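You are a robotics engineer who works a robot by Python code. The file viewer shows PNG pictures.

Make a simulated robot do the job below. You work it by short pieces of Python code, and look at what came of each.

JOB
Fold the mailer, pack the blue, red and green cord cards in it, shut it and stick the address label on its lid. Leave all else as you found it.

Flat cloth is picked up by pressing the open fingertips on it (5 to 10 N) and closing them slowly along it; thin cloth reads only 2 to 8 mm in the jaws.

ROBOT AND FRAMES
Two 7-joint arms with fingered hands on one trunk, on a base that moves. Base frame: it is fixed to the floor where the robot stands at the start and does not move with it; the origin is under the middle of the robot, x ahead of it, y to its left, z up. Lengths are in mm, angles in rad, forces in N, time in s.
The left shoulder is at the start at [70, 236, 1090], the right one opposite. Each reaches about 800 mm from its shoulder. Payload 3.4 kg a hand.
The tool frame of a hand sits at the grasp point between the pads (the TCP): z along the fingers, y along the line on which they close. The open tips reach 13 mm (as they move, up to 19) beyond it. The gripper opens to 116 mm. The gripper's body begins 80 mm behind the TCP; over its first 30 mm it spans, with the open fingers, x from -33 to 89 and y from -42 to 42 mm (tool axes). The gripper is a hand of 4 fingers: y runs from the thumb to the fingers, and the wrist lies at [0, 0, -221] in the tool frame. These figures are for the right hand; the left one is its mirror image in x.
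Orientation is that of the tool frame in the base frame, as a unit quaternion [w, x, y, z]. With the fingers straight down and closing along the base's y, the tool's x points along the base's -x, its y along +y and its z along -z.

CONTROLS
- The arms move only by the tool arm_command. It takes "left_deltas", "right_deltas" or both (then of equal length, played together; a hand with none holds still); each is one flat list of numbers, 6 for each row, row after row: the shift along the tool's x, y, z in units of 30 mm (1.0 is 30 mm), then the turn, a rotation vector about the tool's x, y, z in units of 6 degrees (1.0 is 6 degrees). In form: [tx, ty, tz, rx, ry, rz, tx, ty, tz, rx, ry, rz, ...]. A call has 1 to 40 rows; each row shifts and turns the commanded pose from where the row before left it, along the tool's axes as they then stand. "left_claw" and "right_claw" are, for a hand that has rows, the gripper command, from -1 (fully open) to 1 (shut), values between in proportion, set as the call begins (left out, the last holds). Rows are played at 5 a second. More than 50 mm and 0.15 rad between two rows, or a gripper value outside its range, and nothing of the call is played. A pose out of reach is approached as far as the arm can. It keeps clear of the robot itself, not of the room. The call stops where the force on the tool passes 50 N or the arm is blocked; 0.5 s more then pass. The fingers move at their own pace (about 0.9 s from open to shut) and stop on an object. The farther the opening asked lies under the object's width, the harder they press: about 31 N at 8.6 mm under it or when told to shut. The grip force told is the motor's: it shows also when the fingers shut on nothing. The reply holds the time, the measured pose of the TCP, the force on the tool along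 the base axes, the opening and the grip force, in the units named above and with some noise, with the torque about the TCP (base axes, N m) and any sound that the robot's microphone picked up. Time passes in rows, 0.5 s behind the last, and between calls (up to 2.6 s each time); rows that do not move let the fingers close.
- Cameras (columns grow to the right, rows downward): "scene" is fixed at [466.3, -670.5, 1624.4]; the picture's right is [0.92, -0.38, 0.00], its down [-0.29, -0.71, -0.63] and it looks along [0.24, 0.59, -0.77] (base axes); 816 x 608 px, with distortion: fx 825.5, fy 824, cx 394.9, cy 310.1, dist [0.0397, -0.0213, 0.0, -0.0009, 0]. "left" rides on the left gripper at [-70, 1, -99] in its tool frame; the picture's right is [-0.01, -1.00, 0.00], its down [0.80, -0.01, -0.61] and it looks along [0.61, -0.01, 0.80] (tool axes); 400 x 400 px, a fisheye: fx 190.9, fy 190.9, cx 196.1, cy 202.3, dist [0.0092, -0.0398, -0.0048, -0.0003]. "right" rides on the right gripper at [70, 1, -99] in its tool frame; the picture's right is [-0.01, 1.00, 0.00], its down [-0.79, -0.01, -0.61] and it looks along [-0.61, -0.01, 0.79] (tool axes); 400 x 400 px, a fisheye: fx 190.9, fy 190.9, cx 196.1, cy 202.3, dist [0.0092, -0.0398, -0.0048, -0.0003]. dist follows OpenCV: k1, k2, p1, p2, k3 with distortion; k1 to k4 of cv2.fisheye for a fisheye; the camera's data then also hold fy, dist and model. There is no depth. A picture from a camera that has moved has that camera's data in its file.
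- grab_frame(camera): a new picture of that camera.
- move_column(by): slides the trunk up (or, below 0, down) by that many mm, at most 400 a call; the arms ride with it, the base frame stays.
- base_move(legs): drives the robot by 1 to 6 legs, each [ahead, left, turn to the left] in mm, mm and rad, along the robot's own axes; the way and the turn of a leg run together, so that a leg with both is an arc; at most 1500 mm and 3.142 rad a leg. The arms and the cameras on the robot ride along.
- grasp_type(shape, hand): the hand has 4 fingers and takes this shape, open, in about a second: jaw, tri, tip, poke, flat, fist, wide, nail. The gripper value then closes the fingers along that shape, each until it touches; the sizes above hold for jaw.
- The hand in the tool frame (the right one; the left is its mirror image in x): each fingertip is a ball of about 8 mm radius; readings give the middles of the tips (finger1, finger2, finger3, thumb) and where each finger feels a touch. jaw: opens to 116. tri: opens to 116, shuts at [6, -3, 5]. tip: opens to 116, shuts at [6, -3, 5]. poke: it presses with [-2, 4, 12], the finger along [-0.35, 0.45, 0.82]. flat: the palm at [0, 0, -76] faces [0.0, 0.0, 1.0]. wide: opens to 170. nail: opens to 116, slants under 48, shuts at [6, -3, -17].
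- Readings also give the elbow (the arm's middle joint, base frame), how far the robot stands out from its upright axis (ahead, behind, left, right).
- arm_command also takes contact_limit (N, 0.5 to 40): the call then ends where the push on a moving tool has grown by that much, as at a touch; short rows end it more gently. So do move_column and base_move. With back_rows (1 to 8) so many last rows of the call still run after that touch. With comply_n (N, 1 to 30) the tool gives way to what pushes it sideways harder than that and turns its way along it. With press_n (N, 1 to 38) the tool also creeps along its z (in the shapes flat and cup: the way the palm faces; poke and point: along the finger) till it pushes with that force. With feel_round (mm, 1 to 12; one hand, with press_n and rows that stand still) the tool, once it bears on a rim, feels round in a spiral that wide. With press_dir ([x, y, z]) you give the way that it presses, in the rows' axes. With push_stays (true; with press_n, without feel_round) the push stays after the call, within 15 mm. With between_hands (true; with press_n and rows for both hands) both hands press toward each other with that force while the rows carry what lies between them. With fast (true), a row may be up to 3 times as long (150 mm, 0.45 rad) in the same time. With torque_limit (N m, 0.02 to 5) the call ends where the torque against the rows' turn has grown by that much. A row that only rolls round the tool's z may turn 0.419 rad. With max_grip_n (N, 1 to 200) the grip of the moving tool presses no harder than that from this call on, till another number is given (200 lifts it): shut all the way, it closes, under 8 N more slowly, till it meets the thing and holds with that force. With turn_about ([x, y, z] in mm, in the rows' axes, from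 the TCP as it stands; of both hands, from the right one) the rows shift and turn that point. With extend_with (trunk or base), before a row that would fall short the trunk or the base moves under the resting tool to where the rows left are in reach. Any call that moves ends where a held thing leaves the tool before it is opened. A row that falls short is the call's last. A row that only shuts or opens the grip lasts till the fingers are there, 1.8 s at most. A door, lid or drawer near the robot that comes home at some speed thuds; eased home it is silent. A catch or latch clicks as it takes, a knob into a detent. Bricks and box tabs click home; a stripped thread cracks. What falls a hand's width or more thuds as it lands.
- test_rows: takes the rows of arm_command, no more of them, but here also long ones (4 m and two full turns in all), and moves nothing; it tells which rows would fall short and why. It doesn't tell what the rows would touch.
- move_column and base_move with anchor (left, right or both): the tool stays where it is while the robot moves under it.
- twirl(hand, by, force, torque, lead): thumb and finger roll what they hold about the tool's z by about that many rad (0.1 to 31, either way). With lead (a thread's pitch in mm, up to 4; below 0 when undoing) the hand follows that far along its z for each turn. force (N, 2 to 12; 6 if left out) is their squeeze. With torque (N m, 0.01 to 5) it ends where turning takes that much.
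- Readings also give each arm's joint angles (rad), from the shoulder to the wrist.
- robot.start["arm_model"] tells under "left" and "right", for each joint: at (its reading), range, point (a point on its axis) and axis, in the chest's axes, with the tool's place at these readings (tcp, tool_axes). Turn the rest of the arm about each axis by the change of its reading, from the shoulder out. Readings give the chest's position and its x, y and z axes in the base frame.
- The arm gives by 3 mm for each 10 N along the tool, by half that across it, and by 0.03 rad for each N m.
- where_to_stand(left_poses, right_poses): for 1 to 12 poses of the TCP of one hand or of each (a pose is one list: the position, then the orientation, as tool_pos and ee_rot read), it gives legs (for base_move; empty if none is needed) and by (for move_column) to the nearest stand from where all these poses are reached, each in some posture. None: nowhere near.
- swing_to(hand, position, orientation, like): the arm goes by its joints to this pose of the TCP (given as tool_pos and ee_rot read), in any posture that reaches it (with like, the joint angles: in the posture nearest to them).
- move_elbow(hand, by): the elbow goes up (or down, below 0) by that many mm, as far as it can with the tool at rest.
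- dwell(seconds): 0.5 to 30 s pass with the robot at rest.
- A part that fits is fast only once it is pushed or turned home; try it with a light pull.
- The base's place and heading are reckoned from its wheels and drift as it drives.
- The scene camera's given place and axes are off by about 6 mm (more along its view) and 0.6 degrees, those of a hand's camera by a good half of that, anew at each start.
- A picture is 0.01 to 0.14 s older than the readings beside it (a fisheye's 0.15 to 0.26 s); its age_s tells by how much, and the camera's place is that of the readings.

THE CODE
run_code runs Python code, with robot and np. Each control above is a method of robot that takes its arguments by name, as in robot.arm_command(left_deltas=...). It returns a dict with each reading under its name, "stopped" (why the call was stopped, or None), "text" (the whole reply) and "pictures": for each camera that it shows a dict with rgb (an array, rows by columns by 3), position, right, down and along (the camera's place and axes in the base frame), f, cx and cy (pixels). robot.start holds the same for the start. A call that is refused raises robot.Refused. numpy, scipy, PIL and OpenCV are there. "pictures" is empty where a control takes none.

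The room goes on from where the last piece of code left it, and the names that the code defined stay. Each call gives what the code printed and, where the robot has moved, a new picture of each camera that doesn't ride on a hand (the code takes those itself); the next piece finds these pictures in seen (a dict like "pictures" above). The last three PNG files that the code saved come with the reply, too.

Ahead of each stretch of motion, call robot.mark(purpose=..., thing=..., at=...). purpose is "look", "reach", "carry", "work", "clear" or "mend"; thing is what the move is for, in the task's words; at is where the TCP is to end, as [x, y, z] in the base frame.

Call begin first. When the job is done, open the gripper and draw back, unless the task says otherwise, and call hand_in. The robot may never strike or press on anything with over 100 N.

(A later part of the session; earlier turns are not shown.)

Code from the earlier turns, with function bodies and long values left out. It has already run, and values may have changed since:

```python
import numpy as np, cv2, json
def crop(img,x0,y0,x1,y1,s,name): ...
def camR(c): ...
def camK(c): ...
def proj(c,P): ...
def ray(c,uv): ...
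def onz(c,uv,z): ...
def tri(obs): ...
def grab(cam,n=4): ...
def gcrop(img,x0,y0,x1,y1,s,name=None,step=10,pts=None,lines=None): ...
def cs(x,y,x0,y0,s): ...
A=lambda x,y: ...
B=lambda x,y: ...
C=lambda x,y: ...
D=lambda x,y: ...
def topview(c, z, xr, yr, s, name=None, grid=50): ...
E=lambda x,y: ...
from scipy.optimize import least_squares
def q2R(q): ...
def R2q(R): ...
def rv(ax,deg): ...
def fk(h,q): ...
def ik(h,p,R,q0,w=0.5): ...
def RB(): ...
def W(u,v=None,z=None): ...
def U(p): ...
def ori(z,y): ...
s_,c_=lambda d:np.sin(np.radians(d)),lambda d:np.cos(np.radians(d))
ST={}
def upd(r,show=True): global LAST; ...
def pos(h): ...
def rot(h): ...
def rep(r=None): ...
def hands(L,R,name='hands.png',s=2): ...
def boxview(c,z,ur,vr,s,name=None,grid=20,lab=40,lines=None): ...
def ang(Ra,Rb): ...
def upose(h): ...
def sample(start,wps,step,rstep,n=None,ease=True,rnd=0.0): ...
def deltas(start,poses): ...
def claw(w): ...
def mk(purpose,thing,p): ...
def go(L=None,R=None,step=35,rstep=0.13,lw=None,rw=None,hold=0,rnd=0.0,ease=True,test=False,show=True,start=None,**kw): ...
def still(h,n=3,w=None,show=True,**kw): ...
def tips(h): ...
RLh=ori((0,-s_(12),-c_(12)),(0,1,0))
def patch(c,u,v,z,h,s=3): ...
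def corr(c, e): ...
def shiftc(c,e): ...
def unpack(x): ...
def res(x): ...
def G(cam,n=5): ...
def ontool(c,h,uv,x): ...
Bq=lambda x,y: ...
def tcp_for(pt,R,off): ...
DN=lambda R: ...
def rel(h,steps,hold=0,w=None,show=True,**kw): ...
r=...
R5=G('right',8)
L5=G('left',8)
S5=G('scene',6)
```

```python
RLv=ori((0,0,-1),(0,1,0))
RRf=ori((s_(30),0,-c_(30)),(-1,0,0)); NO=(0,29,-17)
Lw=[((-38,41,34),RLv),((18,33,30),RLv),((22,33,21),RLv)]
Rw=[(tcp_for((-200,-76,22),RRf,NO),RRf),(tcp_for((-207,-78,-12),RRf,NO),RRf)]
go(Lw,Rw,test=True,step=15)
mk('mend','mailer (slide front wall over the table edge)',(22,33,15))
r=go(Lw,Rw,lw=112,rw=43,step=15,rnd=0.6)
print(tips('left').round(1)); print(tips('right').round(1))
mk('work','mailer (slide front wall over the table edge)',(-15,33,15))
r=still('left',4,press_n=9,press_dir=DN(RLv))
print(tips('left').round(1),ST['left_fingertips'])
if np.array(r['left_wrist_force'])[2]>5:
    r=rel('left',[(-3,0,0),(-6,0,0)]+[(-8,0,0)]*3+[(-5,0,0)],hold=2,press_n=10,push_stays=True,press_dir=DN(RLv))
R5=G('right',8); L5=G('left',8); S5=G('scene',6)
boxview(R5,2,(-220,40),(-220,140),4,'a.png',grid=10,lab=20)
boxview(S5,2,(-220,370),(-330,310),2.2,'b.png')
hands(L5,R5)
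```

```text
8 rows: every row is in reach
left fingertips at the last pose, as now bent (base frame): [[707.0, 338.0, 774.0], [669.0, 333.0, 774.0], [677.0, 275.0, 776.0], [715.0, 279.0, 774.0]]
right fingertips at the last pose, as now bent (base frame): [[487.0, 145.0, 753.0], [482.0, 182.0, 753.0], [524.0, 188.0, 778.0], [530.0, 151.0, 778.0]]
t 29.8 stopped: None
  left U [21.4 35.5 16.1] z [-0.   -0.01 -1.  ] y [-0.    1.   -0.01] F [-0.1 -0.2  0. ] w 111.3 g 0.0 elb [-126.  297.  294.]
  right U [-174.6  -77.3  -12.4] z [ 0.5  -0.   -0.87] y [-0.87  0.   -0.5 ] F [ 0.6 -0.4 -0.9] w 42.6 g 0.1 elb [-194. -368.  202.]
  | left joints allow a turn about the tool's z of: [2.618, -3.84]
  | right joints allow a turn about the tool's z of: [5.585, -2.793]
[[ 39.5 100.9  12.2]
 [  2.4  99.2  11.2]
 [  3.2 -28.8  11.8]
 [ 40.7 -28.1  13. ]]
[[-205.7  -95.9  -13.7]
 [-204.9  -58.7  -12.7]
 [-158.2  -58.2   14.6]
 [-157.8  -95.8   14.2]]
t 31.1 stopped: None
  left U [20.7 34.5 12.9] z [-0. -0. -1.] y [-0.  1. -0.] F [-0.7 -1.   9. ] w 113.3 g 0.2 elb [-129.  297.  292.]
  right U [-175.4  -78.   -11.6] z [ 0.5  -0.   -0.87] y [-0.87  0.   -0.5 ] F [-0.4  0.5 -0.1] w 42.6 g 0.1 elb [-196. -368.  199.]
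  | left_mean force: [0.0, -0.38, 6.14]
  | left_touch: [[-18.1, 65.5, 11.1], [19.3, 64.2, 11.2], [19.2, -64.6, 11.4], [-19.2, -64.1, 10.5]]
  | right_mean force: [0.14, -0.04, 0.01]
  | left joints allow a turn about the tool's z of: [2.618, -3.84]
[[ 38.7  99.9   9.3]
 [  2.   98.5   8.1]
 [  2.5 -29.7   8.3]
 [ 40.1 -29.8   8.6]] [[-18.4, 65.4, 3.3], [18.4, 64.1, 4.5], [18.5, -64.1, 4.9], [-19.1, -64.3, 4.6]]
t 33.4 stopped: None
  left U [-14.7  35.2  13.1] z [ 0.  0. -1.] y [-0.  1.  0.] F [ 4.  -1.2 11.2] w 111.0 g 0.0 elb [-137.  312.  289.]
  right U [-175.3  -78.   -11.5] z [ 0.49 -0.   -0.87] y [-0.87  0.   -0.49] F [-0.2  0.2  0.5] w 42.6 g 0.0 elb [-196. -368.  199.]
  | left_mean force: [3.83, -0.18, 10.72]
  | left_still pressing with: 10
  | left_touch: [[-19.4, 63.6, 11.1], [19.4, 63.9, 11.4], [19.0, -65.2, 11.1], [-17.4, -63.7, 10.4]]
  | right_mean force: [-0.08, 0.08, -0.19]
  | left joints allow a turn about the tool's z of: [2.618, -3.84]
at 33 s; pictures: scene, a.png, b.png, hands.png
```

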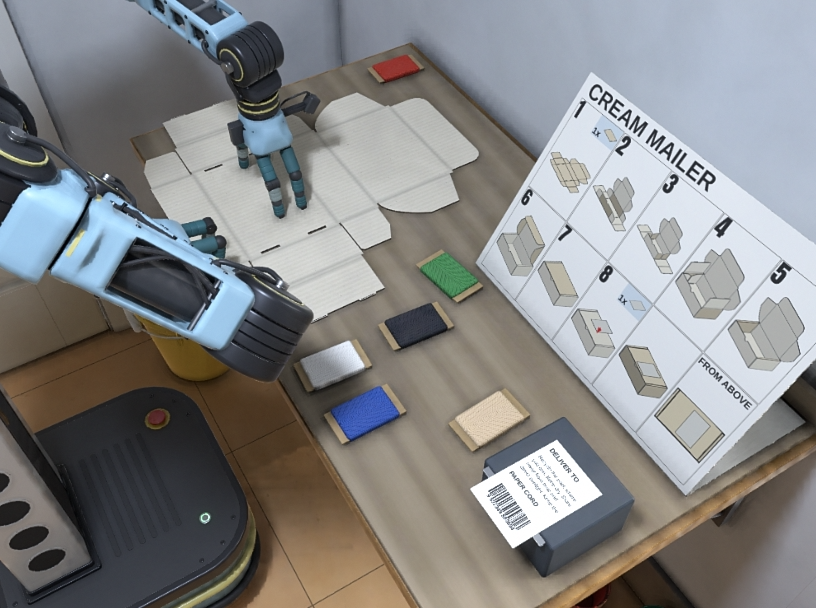

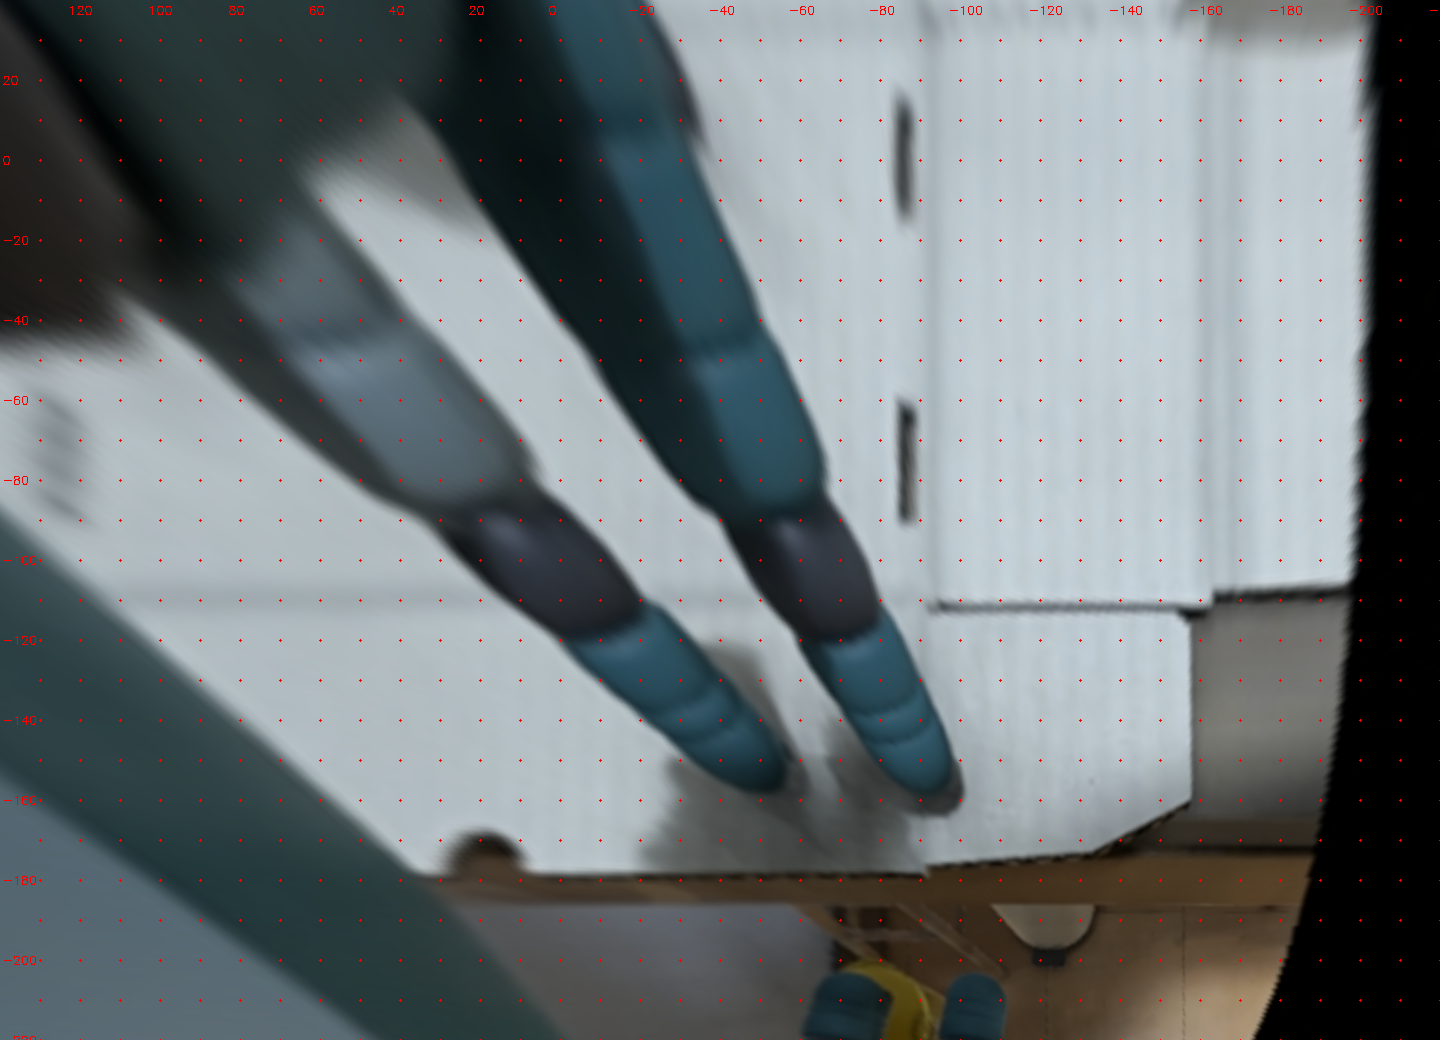

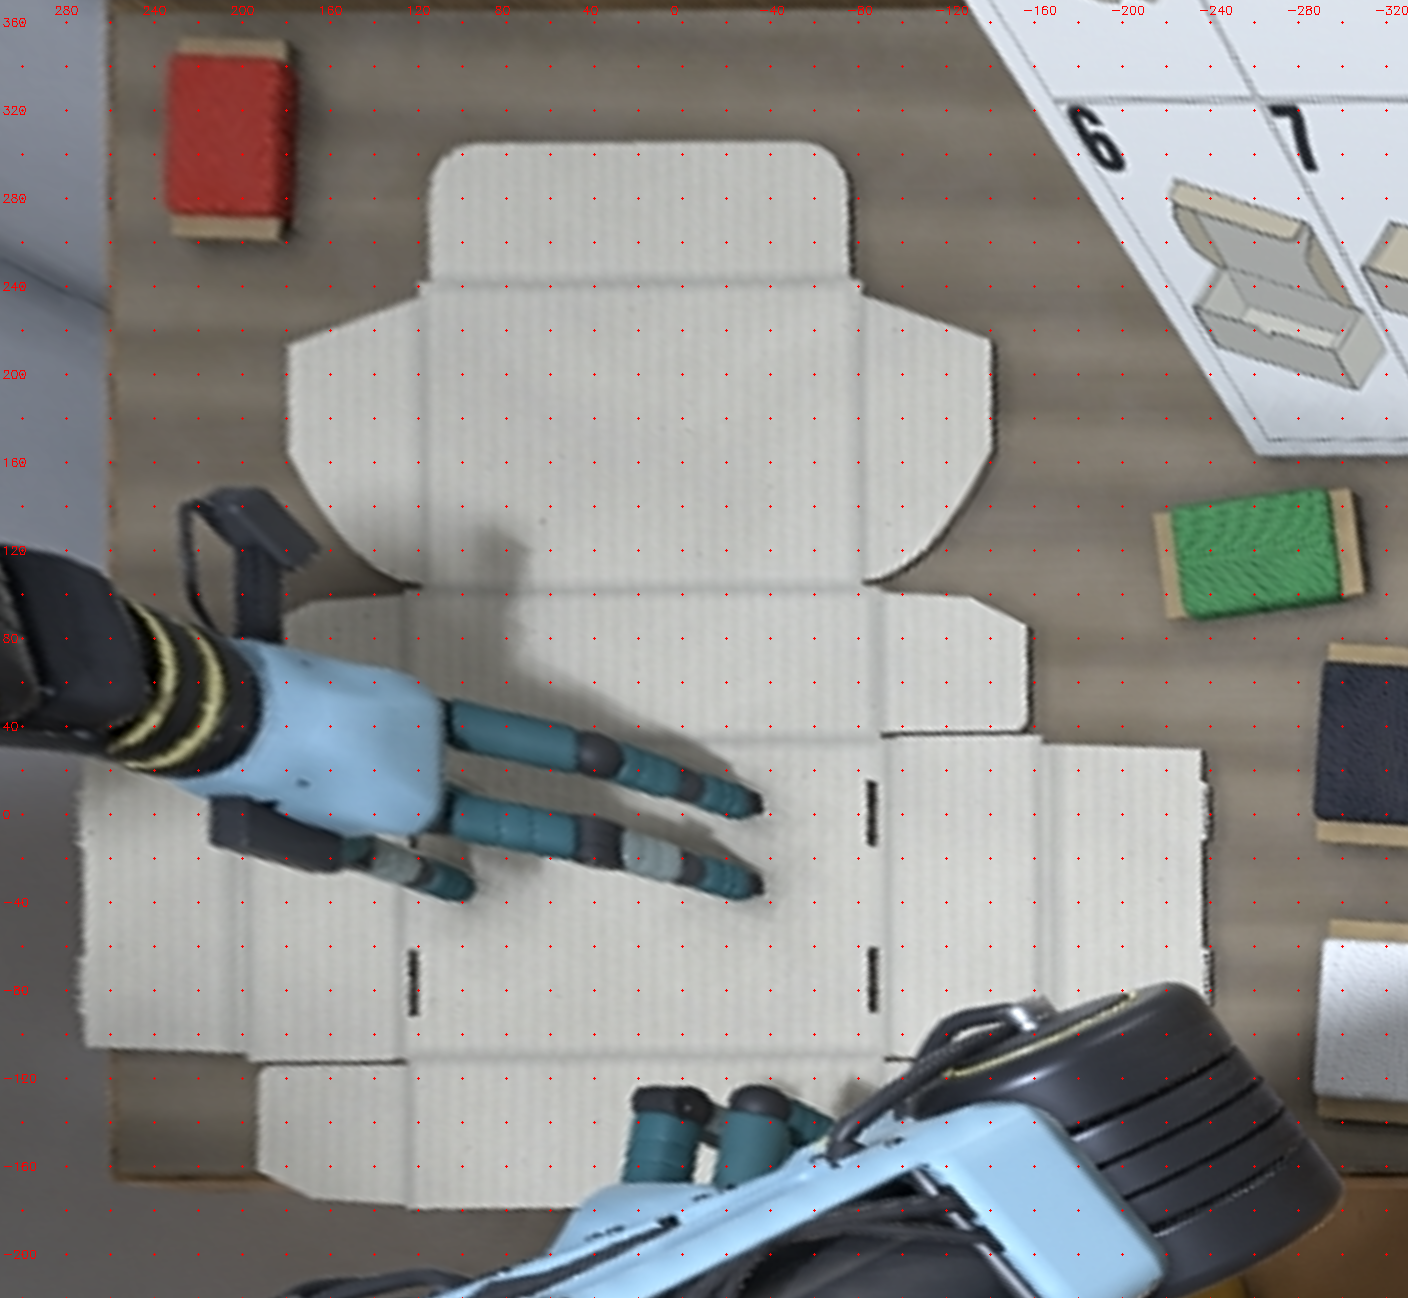

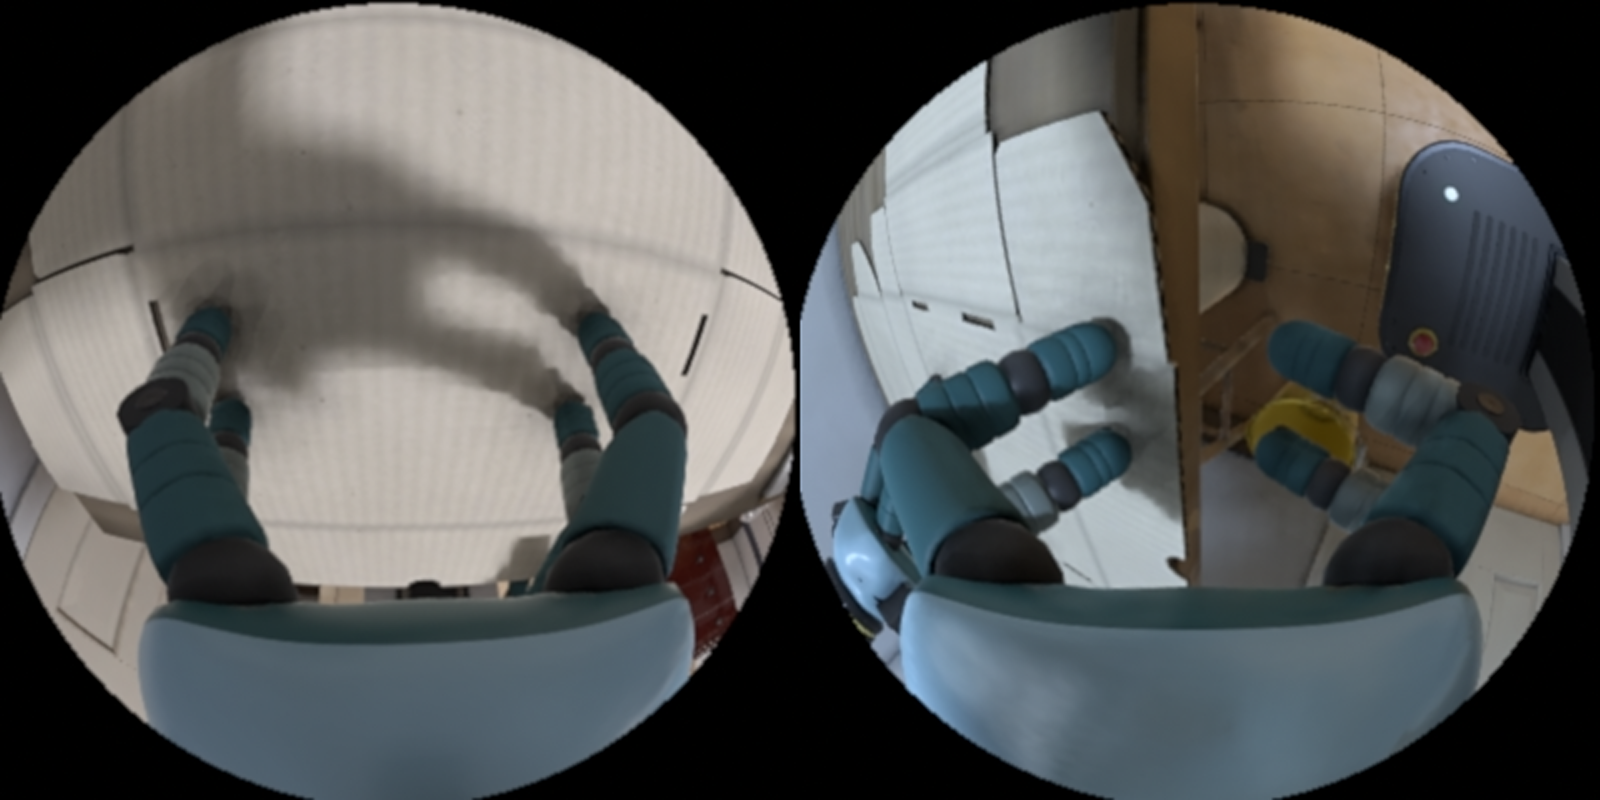

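```python
def front_pose(th,uh=-111.,v=-64.,r=None,tilt=None):
    r=r or np.interp(th,[0,30],[60.5,55]); tilt=tilt if tilt is not None else np.interp(th,[10,90],[30,20])
    R=ori((s_(tilt),0,-c_(tilt)),(-1,0,0))
    pt=np.array([uh,v,0.])+r*np.array([-c_(th),0,s_(th)])-9*np.array([s_(th),0,c_(th)])
    return tcp_for(pt,R,(0,28,-17)),R
mk('work','mailer front wall',front_pose(105)[0])
wp=[(tcp_for((-172,-64,-13),RRf,(0,28,-17)),RRf)]+[front_pose(t) for t in range(0,106,5)]
r=go(R=wp,step=8,hold=5)
print(tips('right').round(1))
R6=G('right',6); L6=G('left',6); hands(L6,R6)
```

```text
t 38.8 stopped: None
  left U [-16.2  34.5  12.1] z [-0. -0. -1.] y [-0.01  1.   -0.  ] F [2.  1.2 9.9] w 112.3 g 0.0 elb [-137.  310.  290.]
  right U [-73.7 -67.   47.2] z [ 0.35 -0.   -0.94] y [-0.94 -0.   -0.35] F [-3.  -0.9 -0.6] w 42.7 g 0.0 elb [-160. -373.  244.]
  | left_mean force: [2.83, 1.68, 9.09]
  | left_still pressing with: 10
  | left_touch: [[-19.2, 66.0, 11.1], [18.4, 64.2, 11.9], [18.7, -62.9, 10.9], [-18.6, -64.1, 11.1]]
  | right_mean force: [-2.89, -2.29, -0.89]
  | right_touch: [-, [-18.7, 21.0, -13.5], -, -]
  | right joints allow a turn about the tool's z of: [4.538, -2.269]
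[[-104.5  -85.7   50.9]
 [-103.8  -48.5   51.8]
 [ -53.3  -47.8   71.2]
 [ -52.8  -85.4   70.8]]
at 39 s; pictures: scene, hands.png
```

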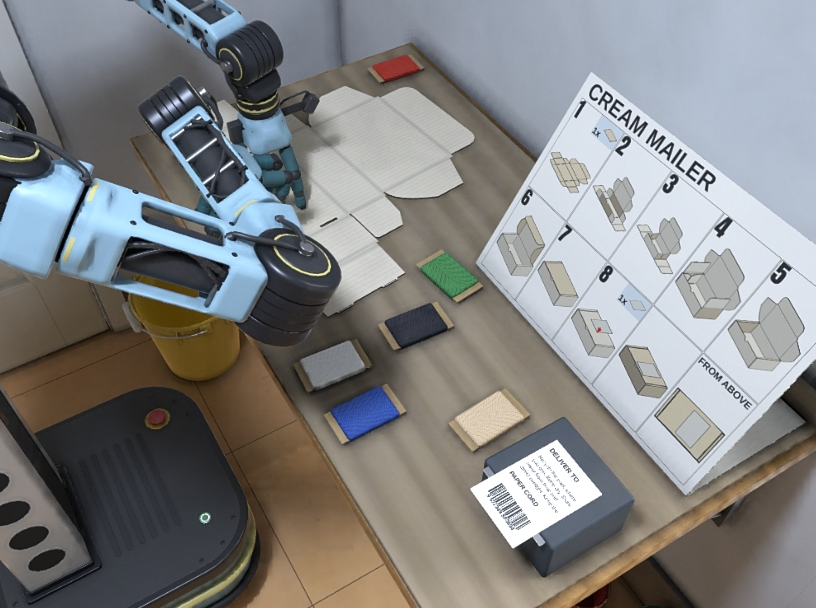

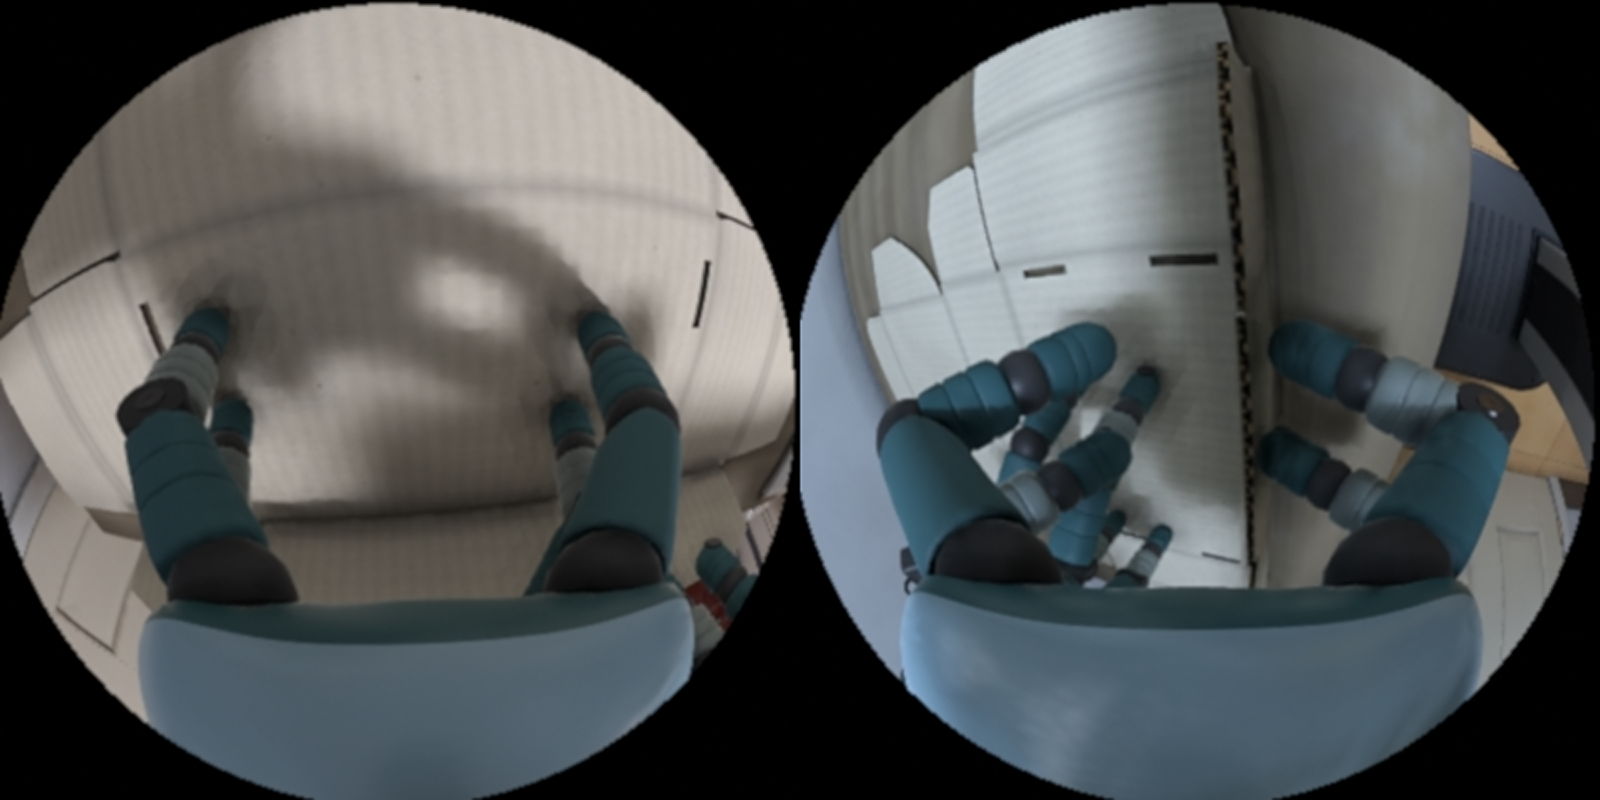

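```python
def mir(P): return [(a,-b) for a,b in P]
earF=[(-74.5,109),(-74.5,172),(-77,175),(-122,175),(-135,150),(-138.5,109)]
earB=[(-a,b) for a,b in earF]
wing=[(143,100),(146,112),(156,127),(175,143),(203,159.5),(253,159.5),(274,100)]
PAN={ # parent, hinge point, hinge axis (positive = folds up), polygon
'base':(None,None,None,[(-72.8,-110),(-72.8,110),(72.8,110),(72.8,-110)]),
'F':('base',(-72.8,0),(0,1),[(-72.8,-108.5),(-139.7,-108.5),(-139.7,-10),(-131,-5),(-131,5),(-139.7,10),(-139.7,108.5),(-72.8,108.5)]),
'B':('base',(72.8,0),(0,-1),[(72.8,-108.5),(141,-108.5),(141,108.5),(72.8,108.5)]),
'eFL':('F',(0,108.5),(1,0),earF),'eFR':('F',(0,-108.5),(-1,0),mir(earF)),
'eBL':('B',(0,108.5),(1,0),earB),'eBR':('B',(0,-108.5),(-1,0),mir(earB)),
'lid':('B',(141,0),(0,-1),[(141,-100),(279,-100),(279,100),(141,100)]),
'wL':('lid',(0,99.5),(1,0),wing),'wR':('lid',(0,-99.5),(-1,0),mir(wing)),
'T':('lid',(279,0),(0,-1),[(279,-95.5),(324,-95.5),(337,-89),(343.5,-75),(343.5,75),(337,89),(324,95.5),(279,95.5)])}
for s,n in((1,'L'),(-1,'R')):
    PAN['o'+n]=('base',(0,110.5*s),(s,0),[(-73.5,110.5*s),(-73.5,179*s),(73.5,179*s),(73.5,110.5*s)])
    PAN['s'+n]=('o'+n,(0,179*s),(s,0),[(-69.5,179*s),(-69.5,185.5*s),(69.5,185.5*s),(69.5,179*s)])
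    PAN['i'+n]=('s'+n,(0,185.5*s),(s,0),[(-69.5,185.5*s),(-66,253.5*s),(66,253.5*s),(69.5,185.5*s)])
BS=dict(u=-38.,v=18.,yaw=0.3,z=0.,**{k:0. for k in PAN if k!='base'})
def PT(name,S=None):
    S=S or BS
    if name=='base': return rv((0,0,1),S['yaw']),np.array([S['u'],S['v'],S['z']])
    par,hp,ax,_=PAN[name]; R,t=PT(par,S); Q=rv((ax[0],ax[1],0),S[name]); h=np.array([hp[0],hp[1],0.])
    return R@Q,t+R@(h-Q@h)
def PP(name,pts,S=None,n=0.):
    R,t=PT(name,S); pts=np.atleast_2d(np.array(pts,float))
    if pts.shape[1]==2: pts=np.c_[pts,np.full(len(pts),n)]
    return pts@R.T+t
def outline(S=None,names=None):
    out=[]
    for k in (names or PAN):
        P=PP(k,PAN[k][3],S,0.7); P=np.vstack([P,P[:1]])
        out.append(np.vstack([np.linspace(a,b,8) for a,b in zip(P[:-1],P[1:])]))
    for a in(-37.8,37.8):
        for b in(-104.8,104.8): out.append(PP('base',[(a-15,b-2),(a+15,b-2),(a+15,b+2),(a-15,b+2),(a-15,b-2)],S,1.))
    return out
def overlay(c,name=None,S=None,box=None,s=None,names=None,pts=None,draw=True):
    fish=c['model']=='fisheye'
    box=box or ((0,0,400,320) if fish else (90,0,520,360)); s=s or (3.5 if fish else 3.3)
    Ls=[proj(c,W(P)) for P in outline(S,names)] if draw else None
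    if fish and draw: Ls=[np.array([a,b]) for L in Ls for a,b in zip(L[:-1],L[1:]) if np.hypot(*(a-200))<196 and np.hypot(*(b-200))<196 and np.linalg.norm(a-b)<60]
    return gcrop(c['rgb'],*box,s,name,lines=Ls,pts=None if pts is None else proj(c,W(np.array(pts))))
def fit(obs,keys,show=True,pri=None):
    # obs: (camera, pixel, panel, (a,b))
    x0=np.array([BS[k] for k in keys],float)
    def f(x):
        S=dict(BS); S.update(zip(keys,x))
        r=[]
        for c,q,n,ab in obs:
            P=W(PP(n,[ab],S,0.7)[0]); d=ray(c,q); e=P-c['position']; r+=list(e-d*(e@d))
        return np.r_[r,0.02*(x-x0)]
    s=least_squares(f,x0,loss='soft_l1',f_scale=1.5); BS.update(zip(keys,[float(v) for v in s.x]))
    if show: print({k:round(BS[k],1) for k in keys},np.linalg.norm(s.fun[:3*len(obs)].reshape(-1,3),axis=1).round(1))
H2=lambda x,y:(x/2-.25-(400 if x>=800 else 0),y/2-.25)
S6=G('scene',6)
obs=[(L6,H2(119,256),'base',(73,109)),(L6,H2(718,213),'base',(73,-109)),(L6,H2(703,293),'base',(37.8,-104.8)),(R6,H2(1183,260),'base',(-37.8,-104.8)),(R6,H2(1045,272),'base',(37.8,-104.8)),(S6,(329,222),'base',(37.8,-104.8))]
fit(obs,['u','v','yaw'])
BS['F']=95
fit([(R6,H2(1240,317),'F',(-139.7,-108.5)),(R6,H2(1221,44),'eFR',(-122,-175))],['F','eFR'])
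overlay(R6,'a.png'); overlay(L6,'b.png'); overlay(S6,'c.png')
```

```text
{'u': -27.4, 'v': 18.7, 'yaw': 6.9} [0.6 0.6 0.6 1.2 1.5 1.1]
{'F': 83.5, 'eFR': -0.1} [0.4 0.2]
at 39 s; pictures: a.png, b.png, c.png
```

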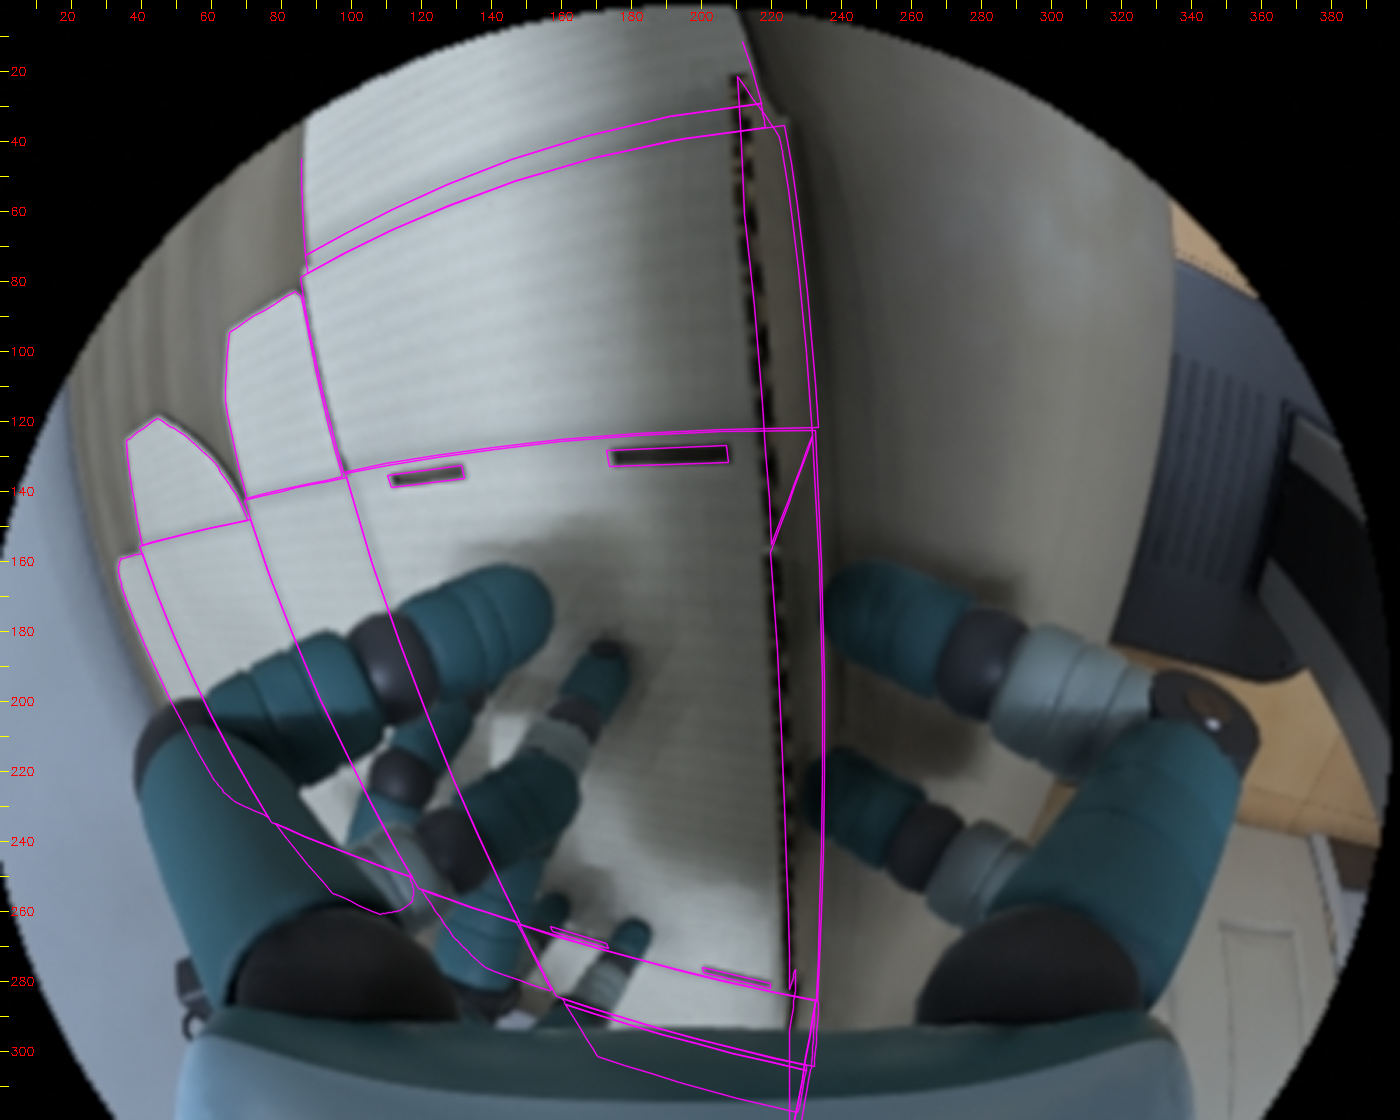

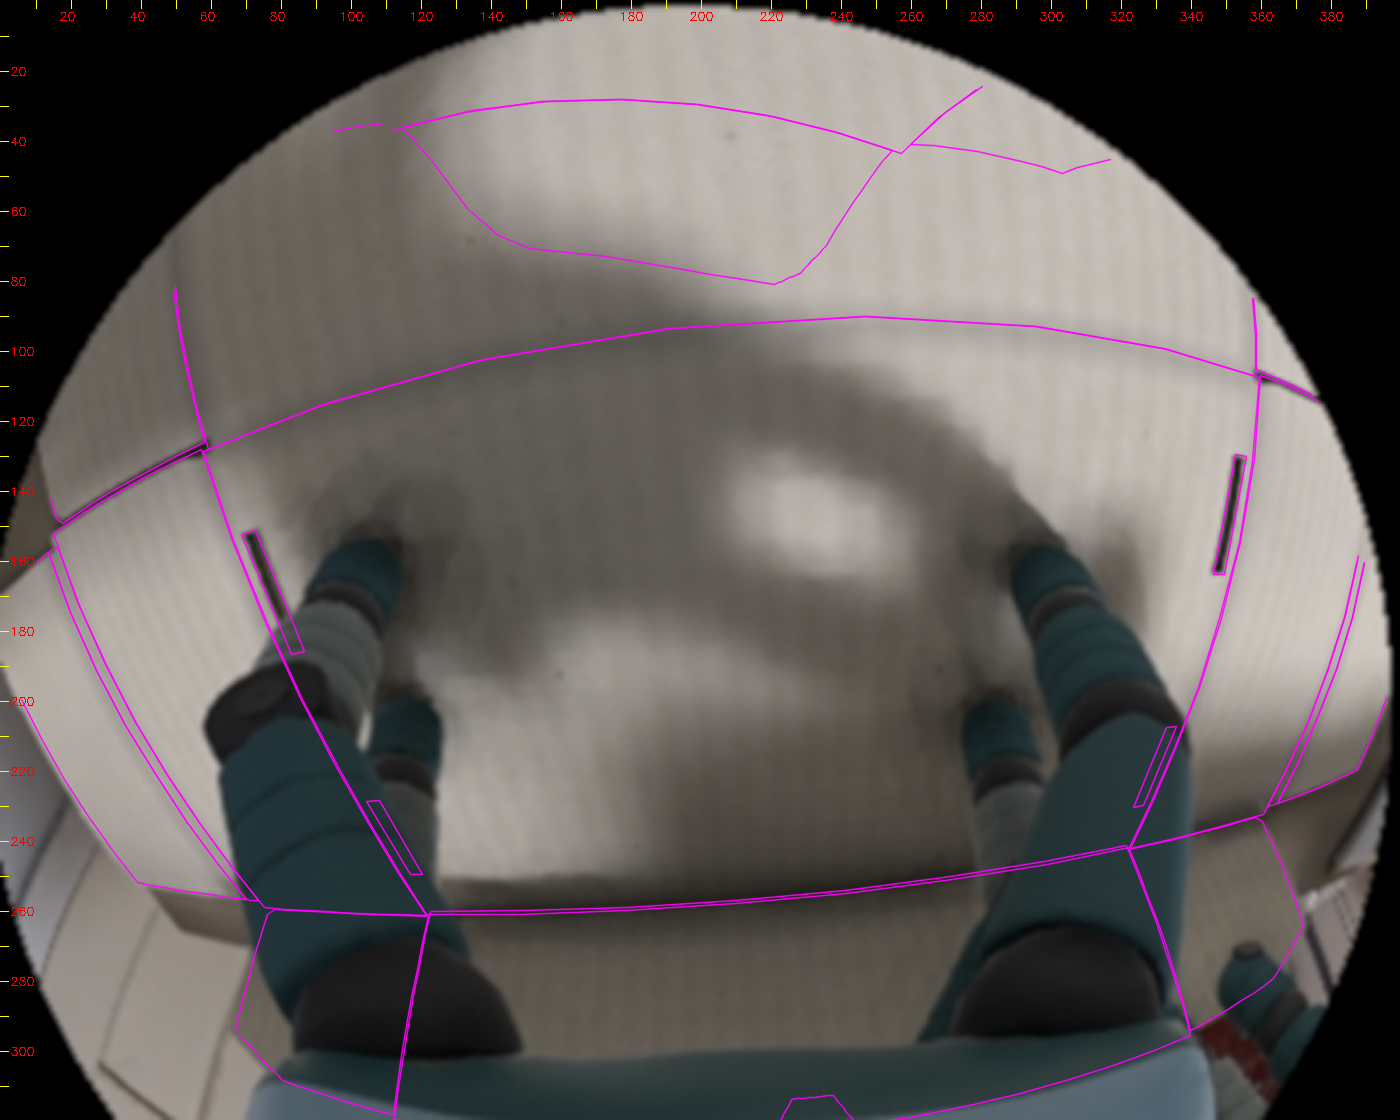

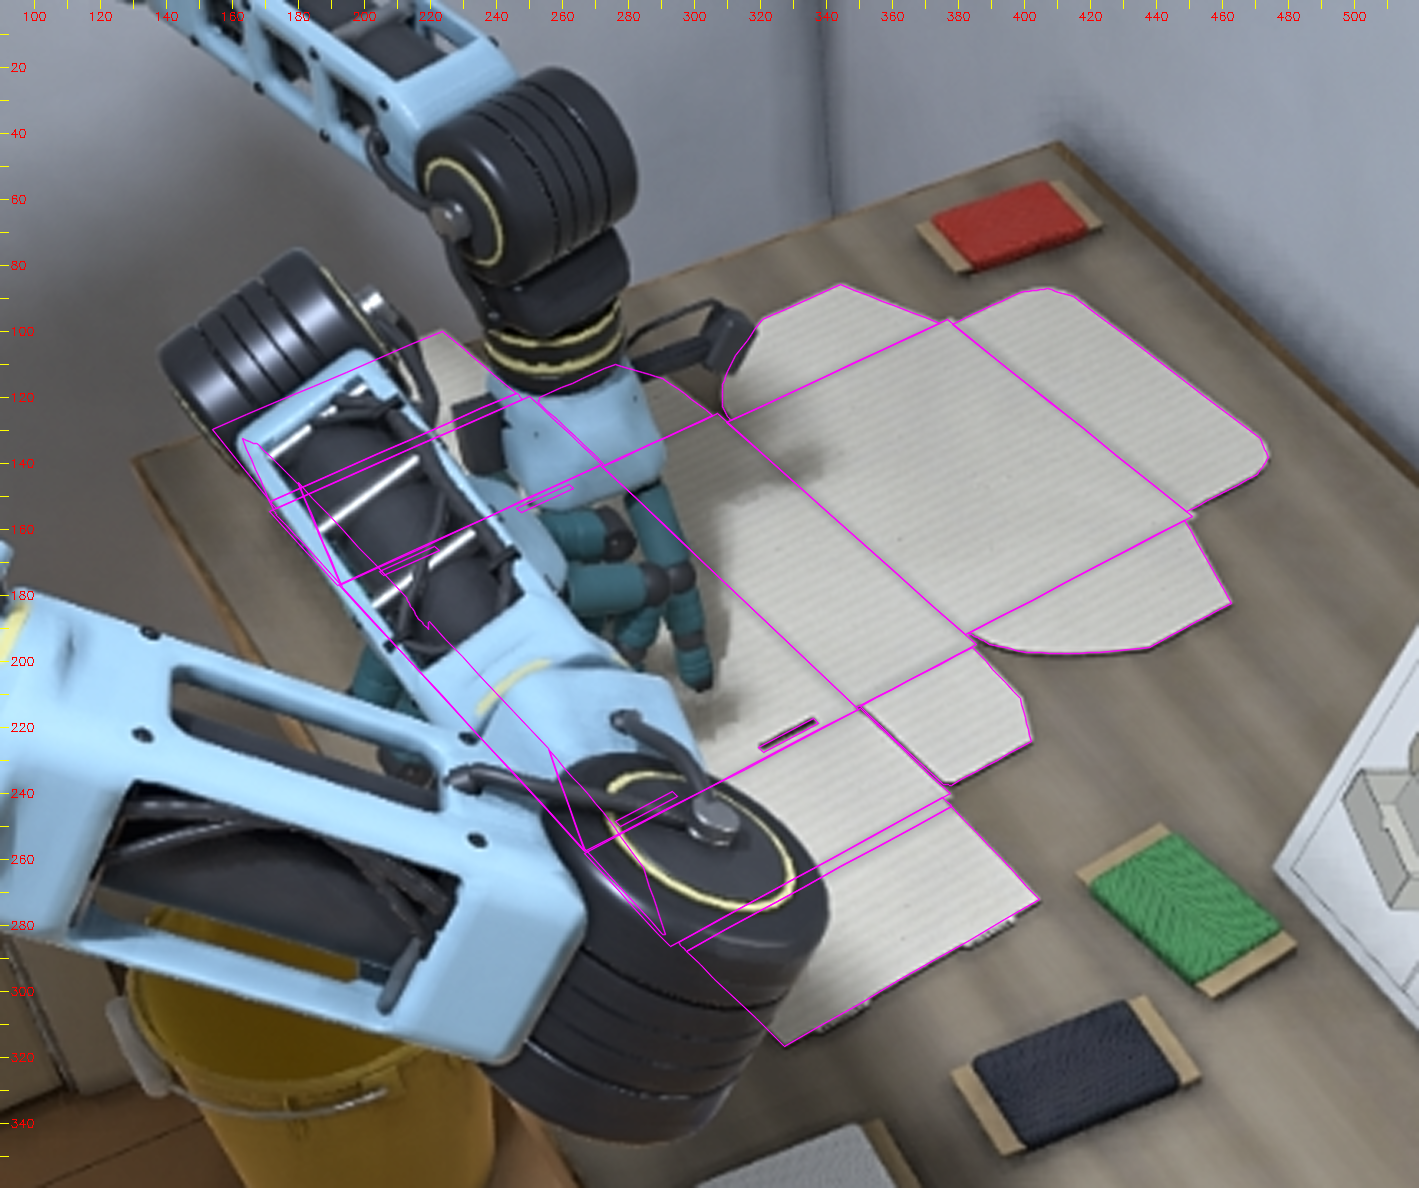

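```python
def loc(p,R=None,S=None):
    Q,t=PT('base',S); return (Q@np.array(p,float)+t, None if R is None else Q@R)
def unloc(p):
    Q,t=PT('base'); return (np.array(p,float)-t)@Q
mk('work','mailer base (hold down)',U(pos('left')))
r=still('left',3,press_n=20,push_stays=True,press_dir=DN(RLv))
b0=unloc(tips('right')[:2].mean(0)); print(b0)
fp=lambda t:loc(*front_pose(t,uh=-72.8,v=b0[1]+3))
mk('work','mailer front wall',fp(112)[0])
r=go(R=[fp(t) for t in (92,100,106,112)],step=5,rstep=0.04,hold=5)
R6=G('right',6); print(unloc(tips('right')).round(1))
BS['F']=112; overlay(R6,'a.png')
mk('clear','mailer front wall',fp(70)[0])
r=go(R=[fp(t) for t in (100,90,80,70)],step=9,hold=3)
R7=G('right',6); BS['F']=85; overlay(R7,'b.png')
```

```text
t 40.0 stopped: None
  left U [-17.6  35.4  12.4] z [-0. -0. -1.] y [-0.01  1.   -0.  ] F [ 2.6  2.5 18.8] w 111.6 g 0.0 elb [-138.  311.  290.]
  right U [-74.  -66.9  47.6] z [ 0.35 -0.   -0.94] y [-0.94 -0.   -0.35] F [-2.9 -1.3 -0.4] w 43.1 g 0.0 elb [-160. -369.  245.]
  | left_mean force: [1.88, 1.98, 15.95]
  | left_still pressing with: 20
  | left_touch: [[-19.2, 64.9, 10.0], [19.6, 66.2, 9.7], [19.6, -63.7, 10.4], [-18.3, -64.4, 10.8]]
  | right_mean force: [-2.63, -2.0, -0.47]
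  | right_touch: [-, [-18.8, 21.3, -12.9], -, -]
  | left joints allow a turn about the tool's z of: [2.618, -3.84]
[-87.3097237  -75.53290915  51.57548538]
t 42.7 stopped: None
  left U [-17.7  35.6  12.5] z [ 0.  0. -1.] y [-0.01  1.    0.  ] F [ 3.   1.1 18.9] w 111.6 g 0.0 elb [-138.  311.  290.]
  right U [-46.7 -54.9  50.2] z [ 0.33  0.05 -0.94] y [-0.93 -0.11 -0.34] F [-3.6 -0.5 -0.4] w 42.7 g 0.0 elb [-153. -369.  254.]
  | left_mean force: [2.64, 2.09, 18.66]
  | left_still pressing with: 20
  | left_touch: [[-18.7, 63.9, 11.2], [19.0, 65.5, 10.5], [19.1, -65.4, 9.6], [-19.3, -63.7, 10.5]]
  | right_mean force: [-3.92, -1.12, -0.35]
  | right_touch: [[19.0, 23.2, -9.4], [-18.7, 22.0, -10.5], -, -]
  | right joints allow a turn about the tool's z of: [3.665, -2.094]
[[-58.8 -89.4  54.1]
 [-58.1 -51.8  54.7]
 [ -7.3 -51.7  74.2]
 [ -6.8 -89.3  73.3]]
t 45.1 stopped: None
  left U [-17.8  35.4  12.6] z [-0. -0. -1.] y [-0.01  1.   -0.  ] F [ 3.   2.4 18.9] w 112.4 g 0.0 elb [-138.  311.  290.]
  right U [-83.9 -61.1  42.5] z [ 0.38  0.04 -0.92] y [-0.92 -0.11 -0.38] F [-0.3 -0.7 -0.2] w 42.7 g 0.0 elb [-160. -376.  246.]
  | left_mean force: [1.46, 2.14, 19.39]
  | left_still pressing with: 20
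  | left_touch: [[-19.3, 64.3, 11.1], [19.3, 64.9, 9.3], [19.3, -64.1, 10.6], [-18.8, -64.0, 10.5]]
  | right_mean force: [-0.9, -0.88, -0.26]
  | right_touch: [[19.1, 20.0, -13.7], [-18.3, 20.8, -15.1], -, -]
  | right joints allow a turn about the tool's z of: [4.538, -2.443]
at 45 s; pictures: scene, a.png, b.png
```

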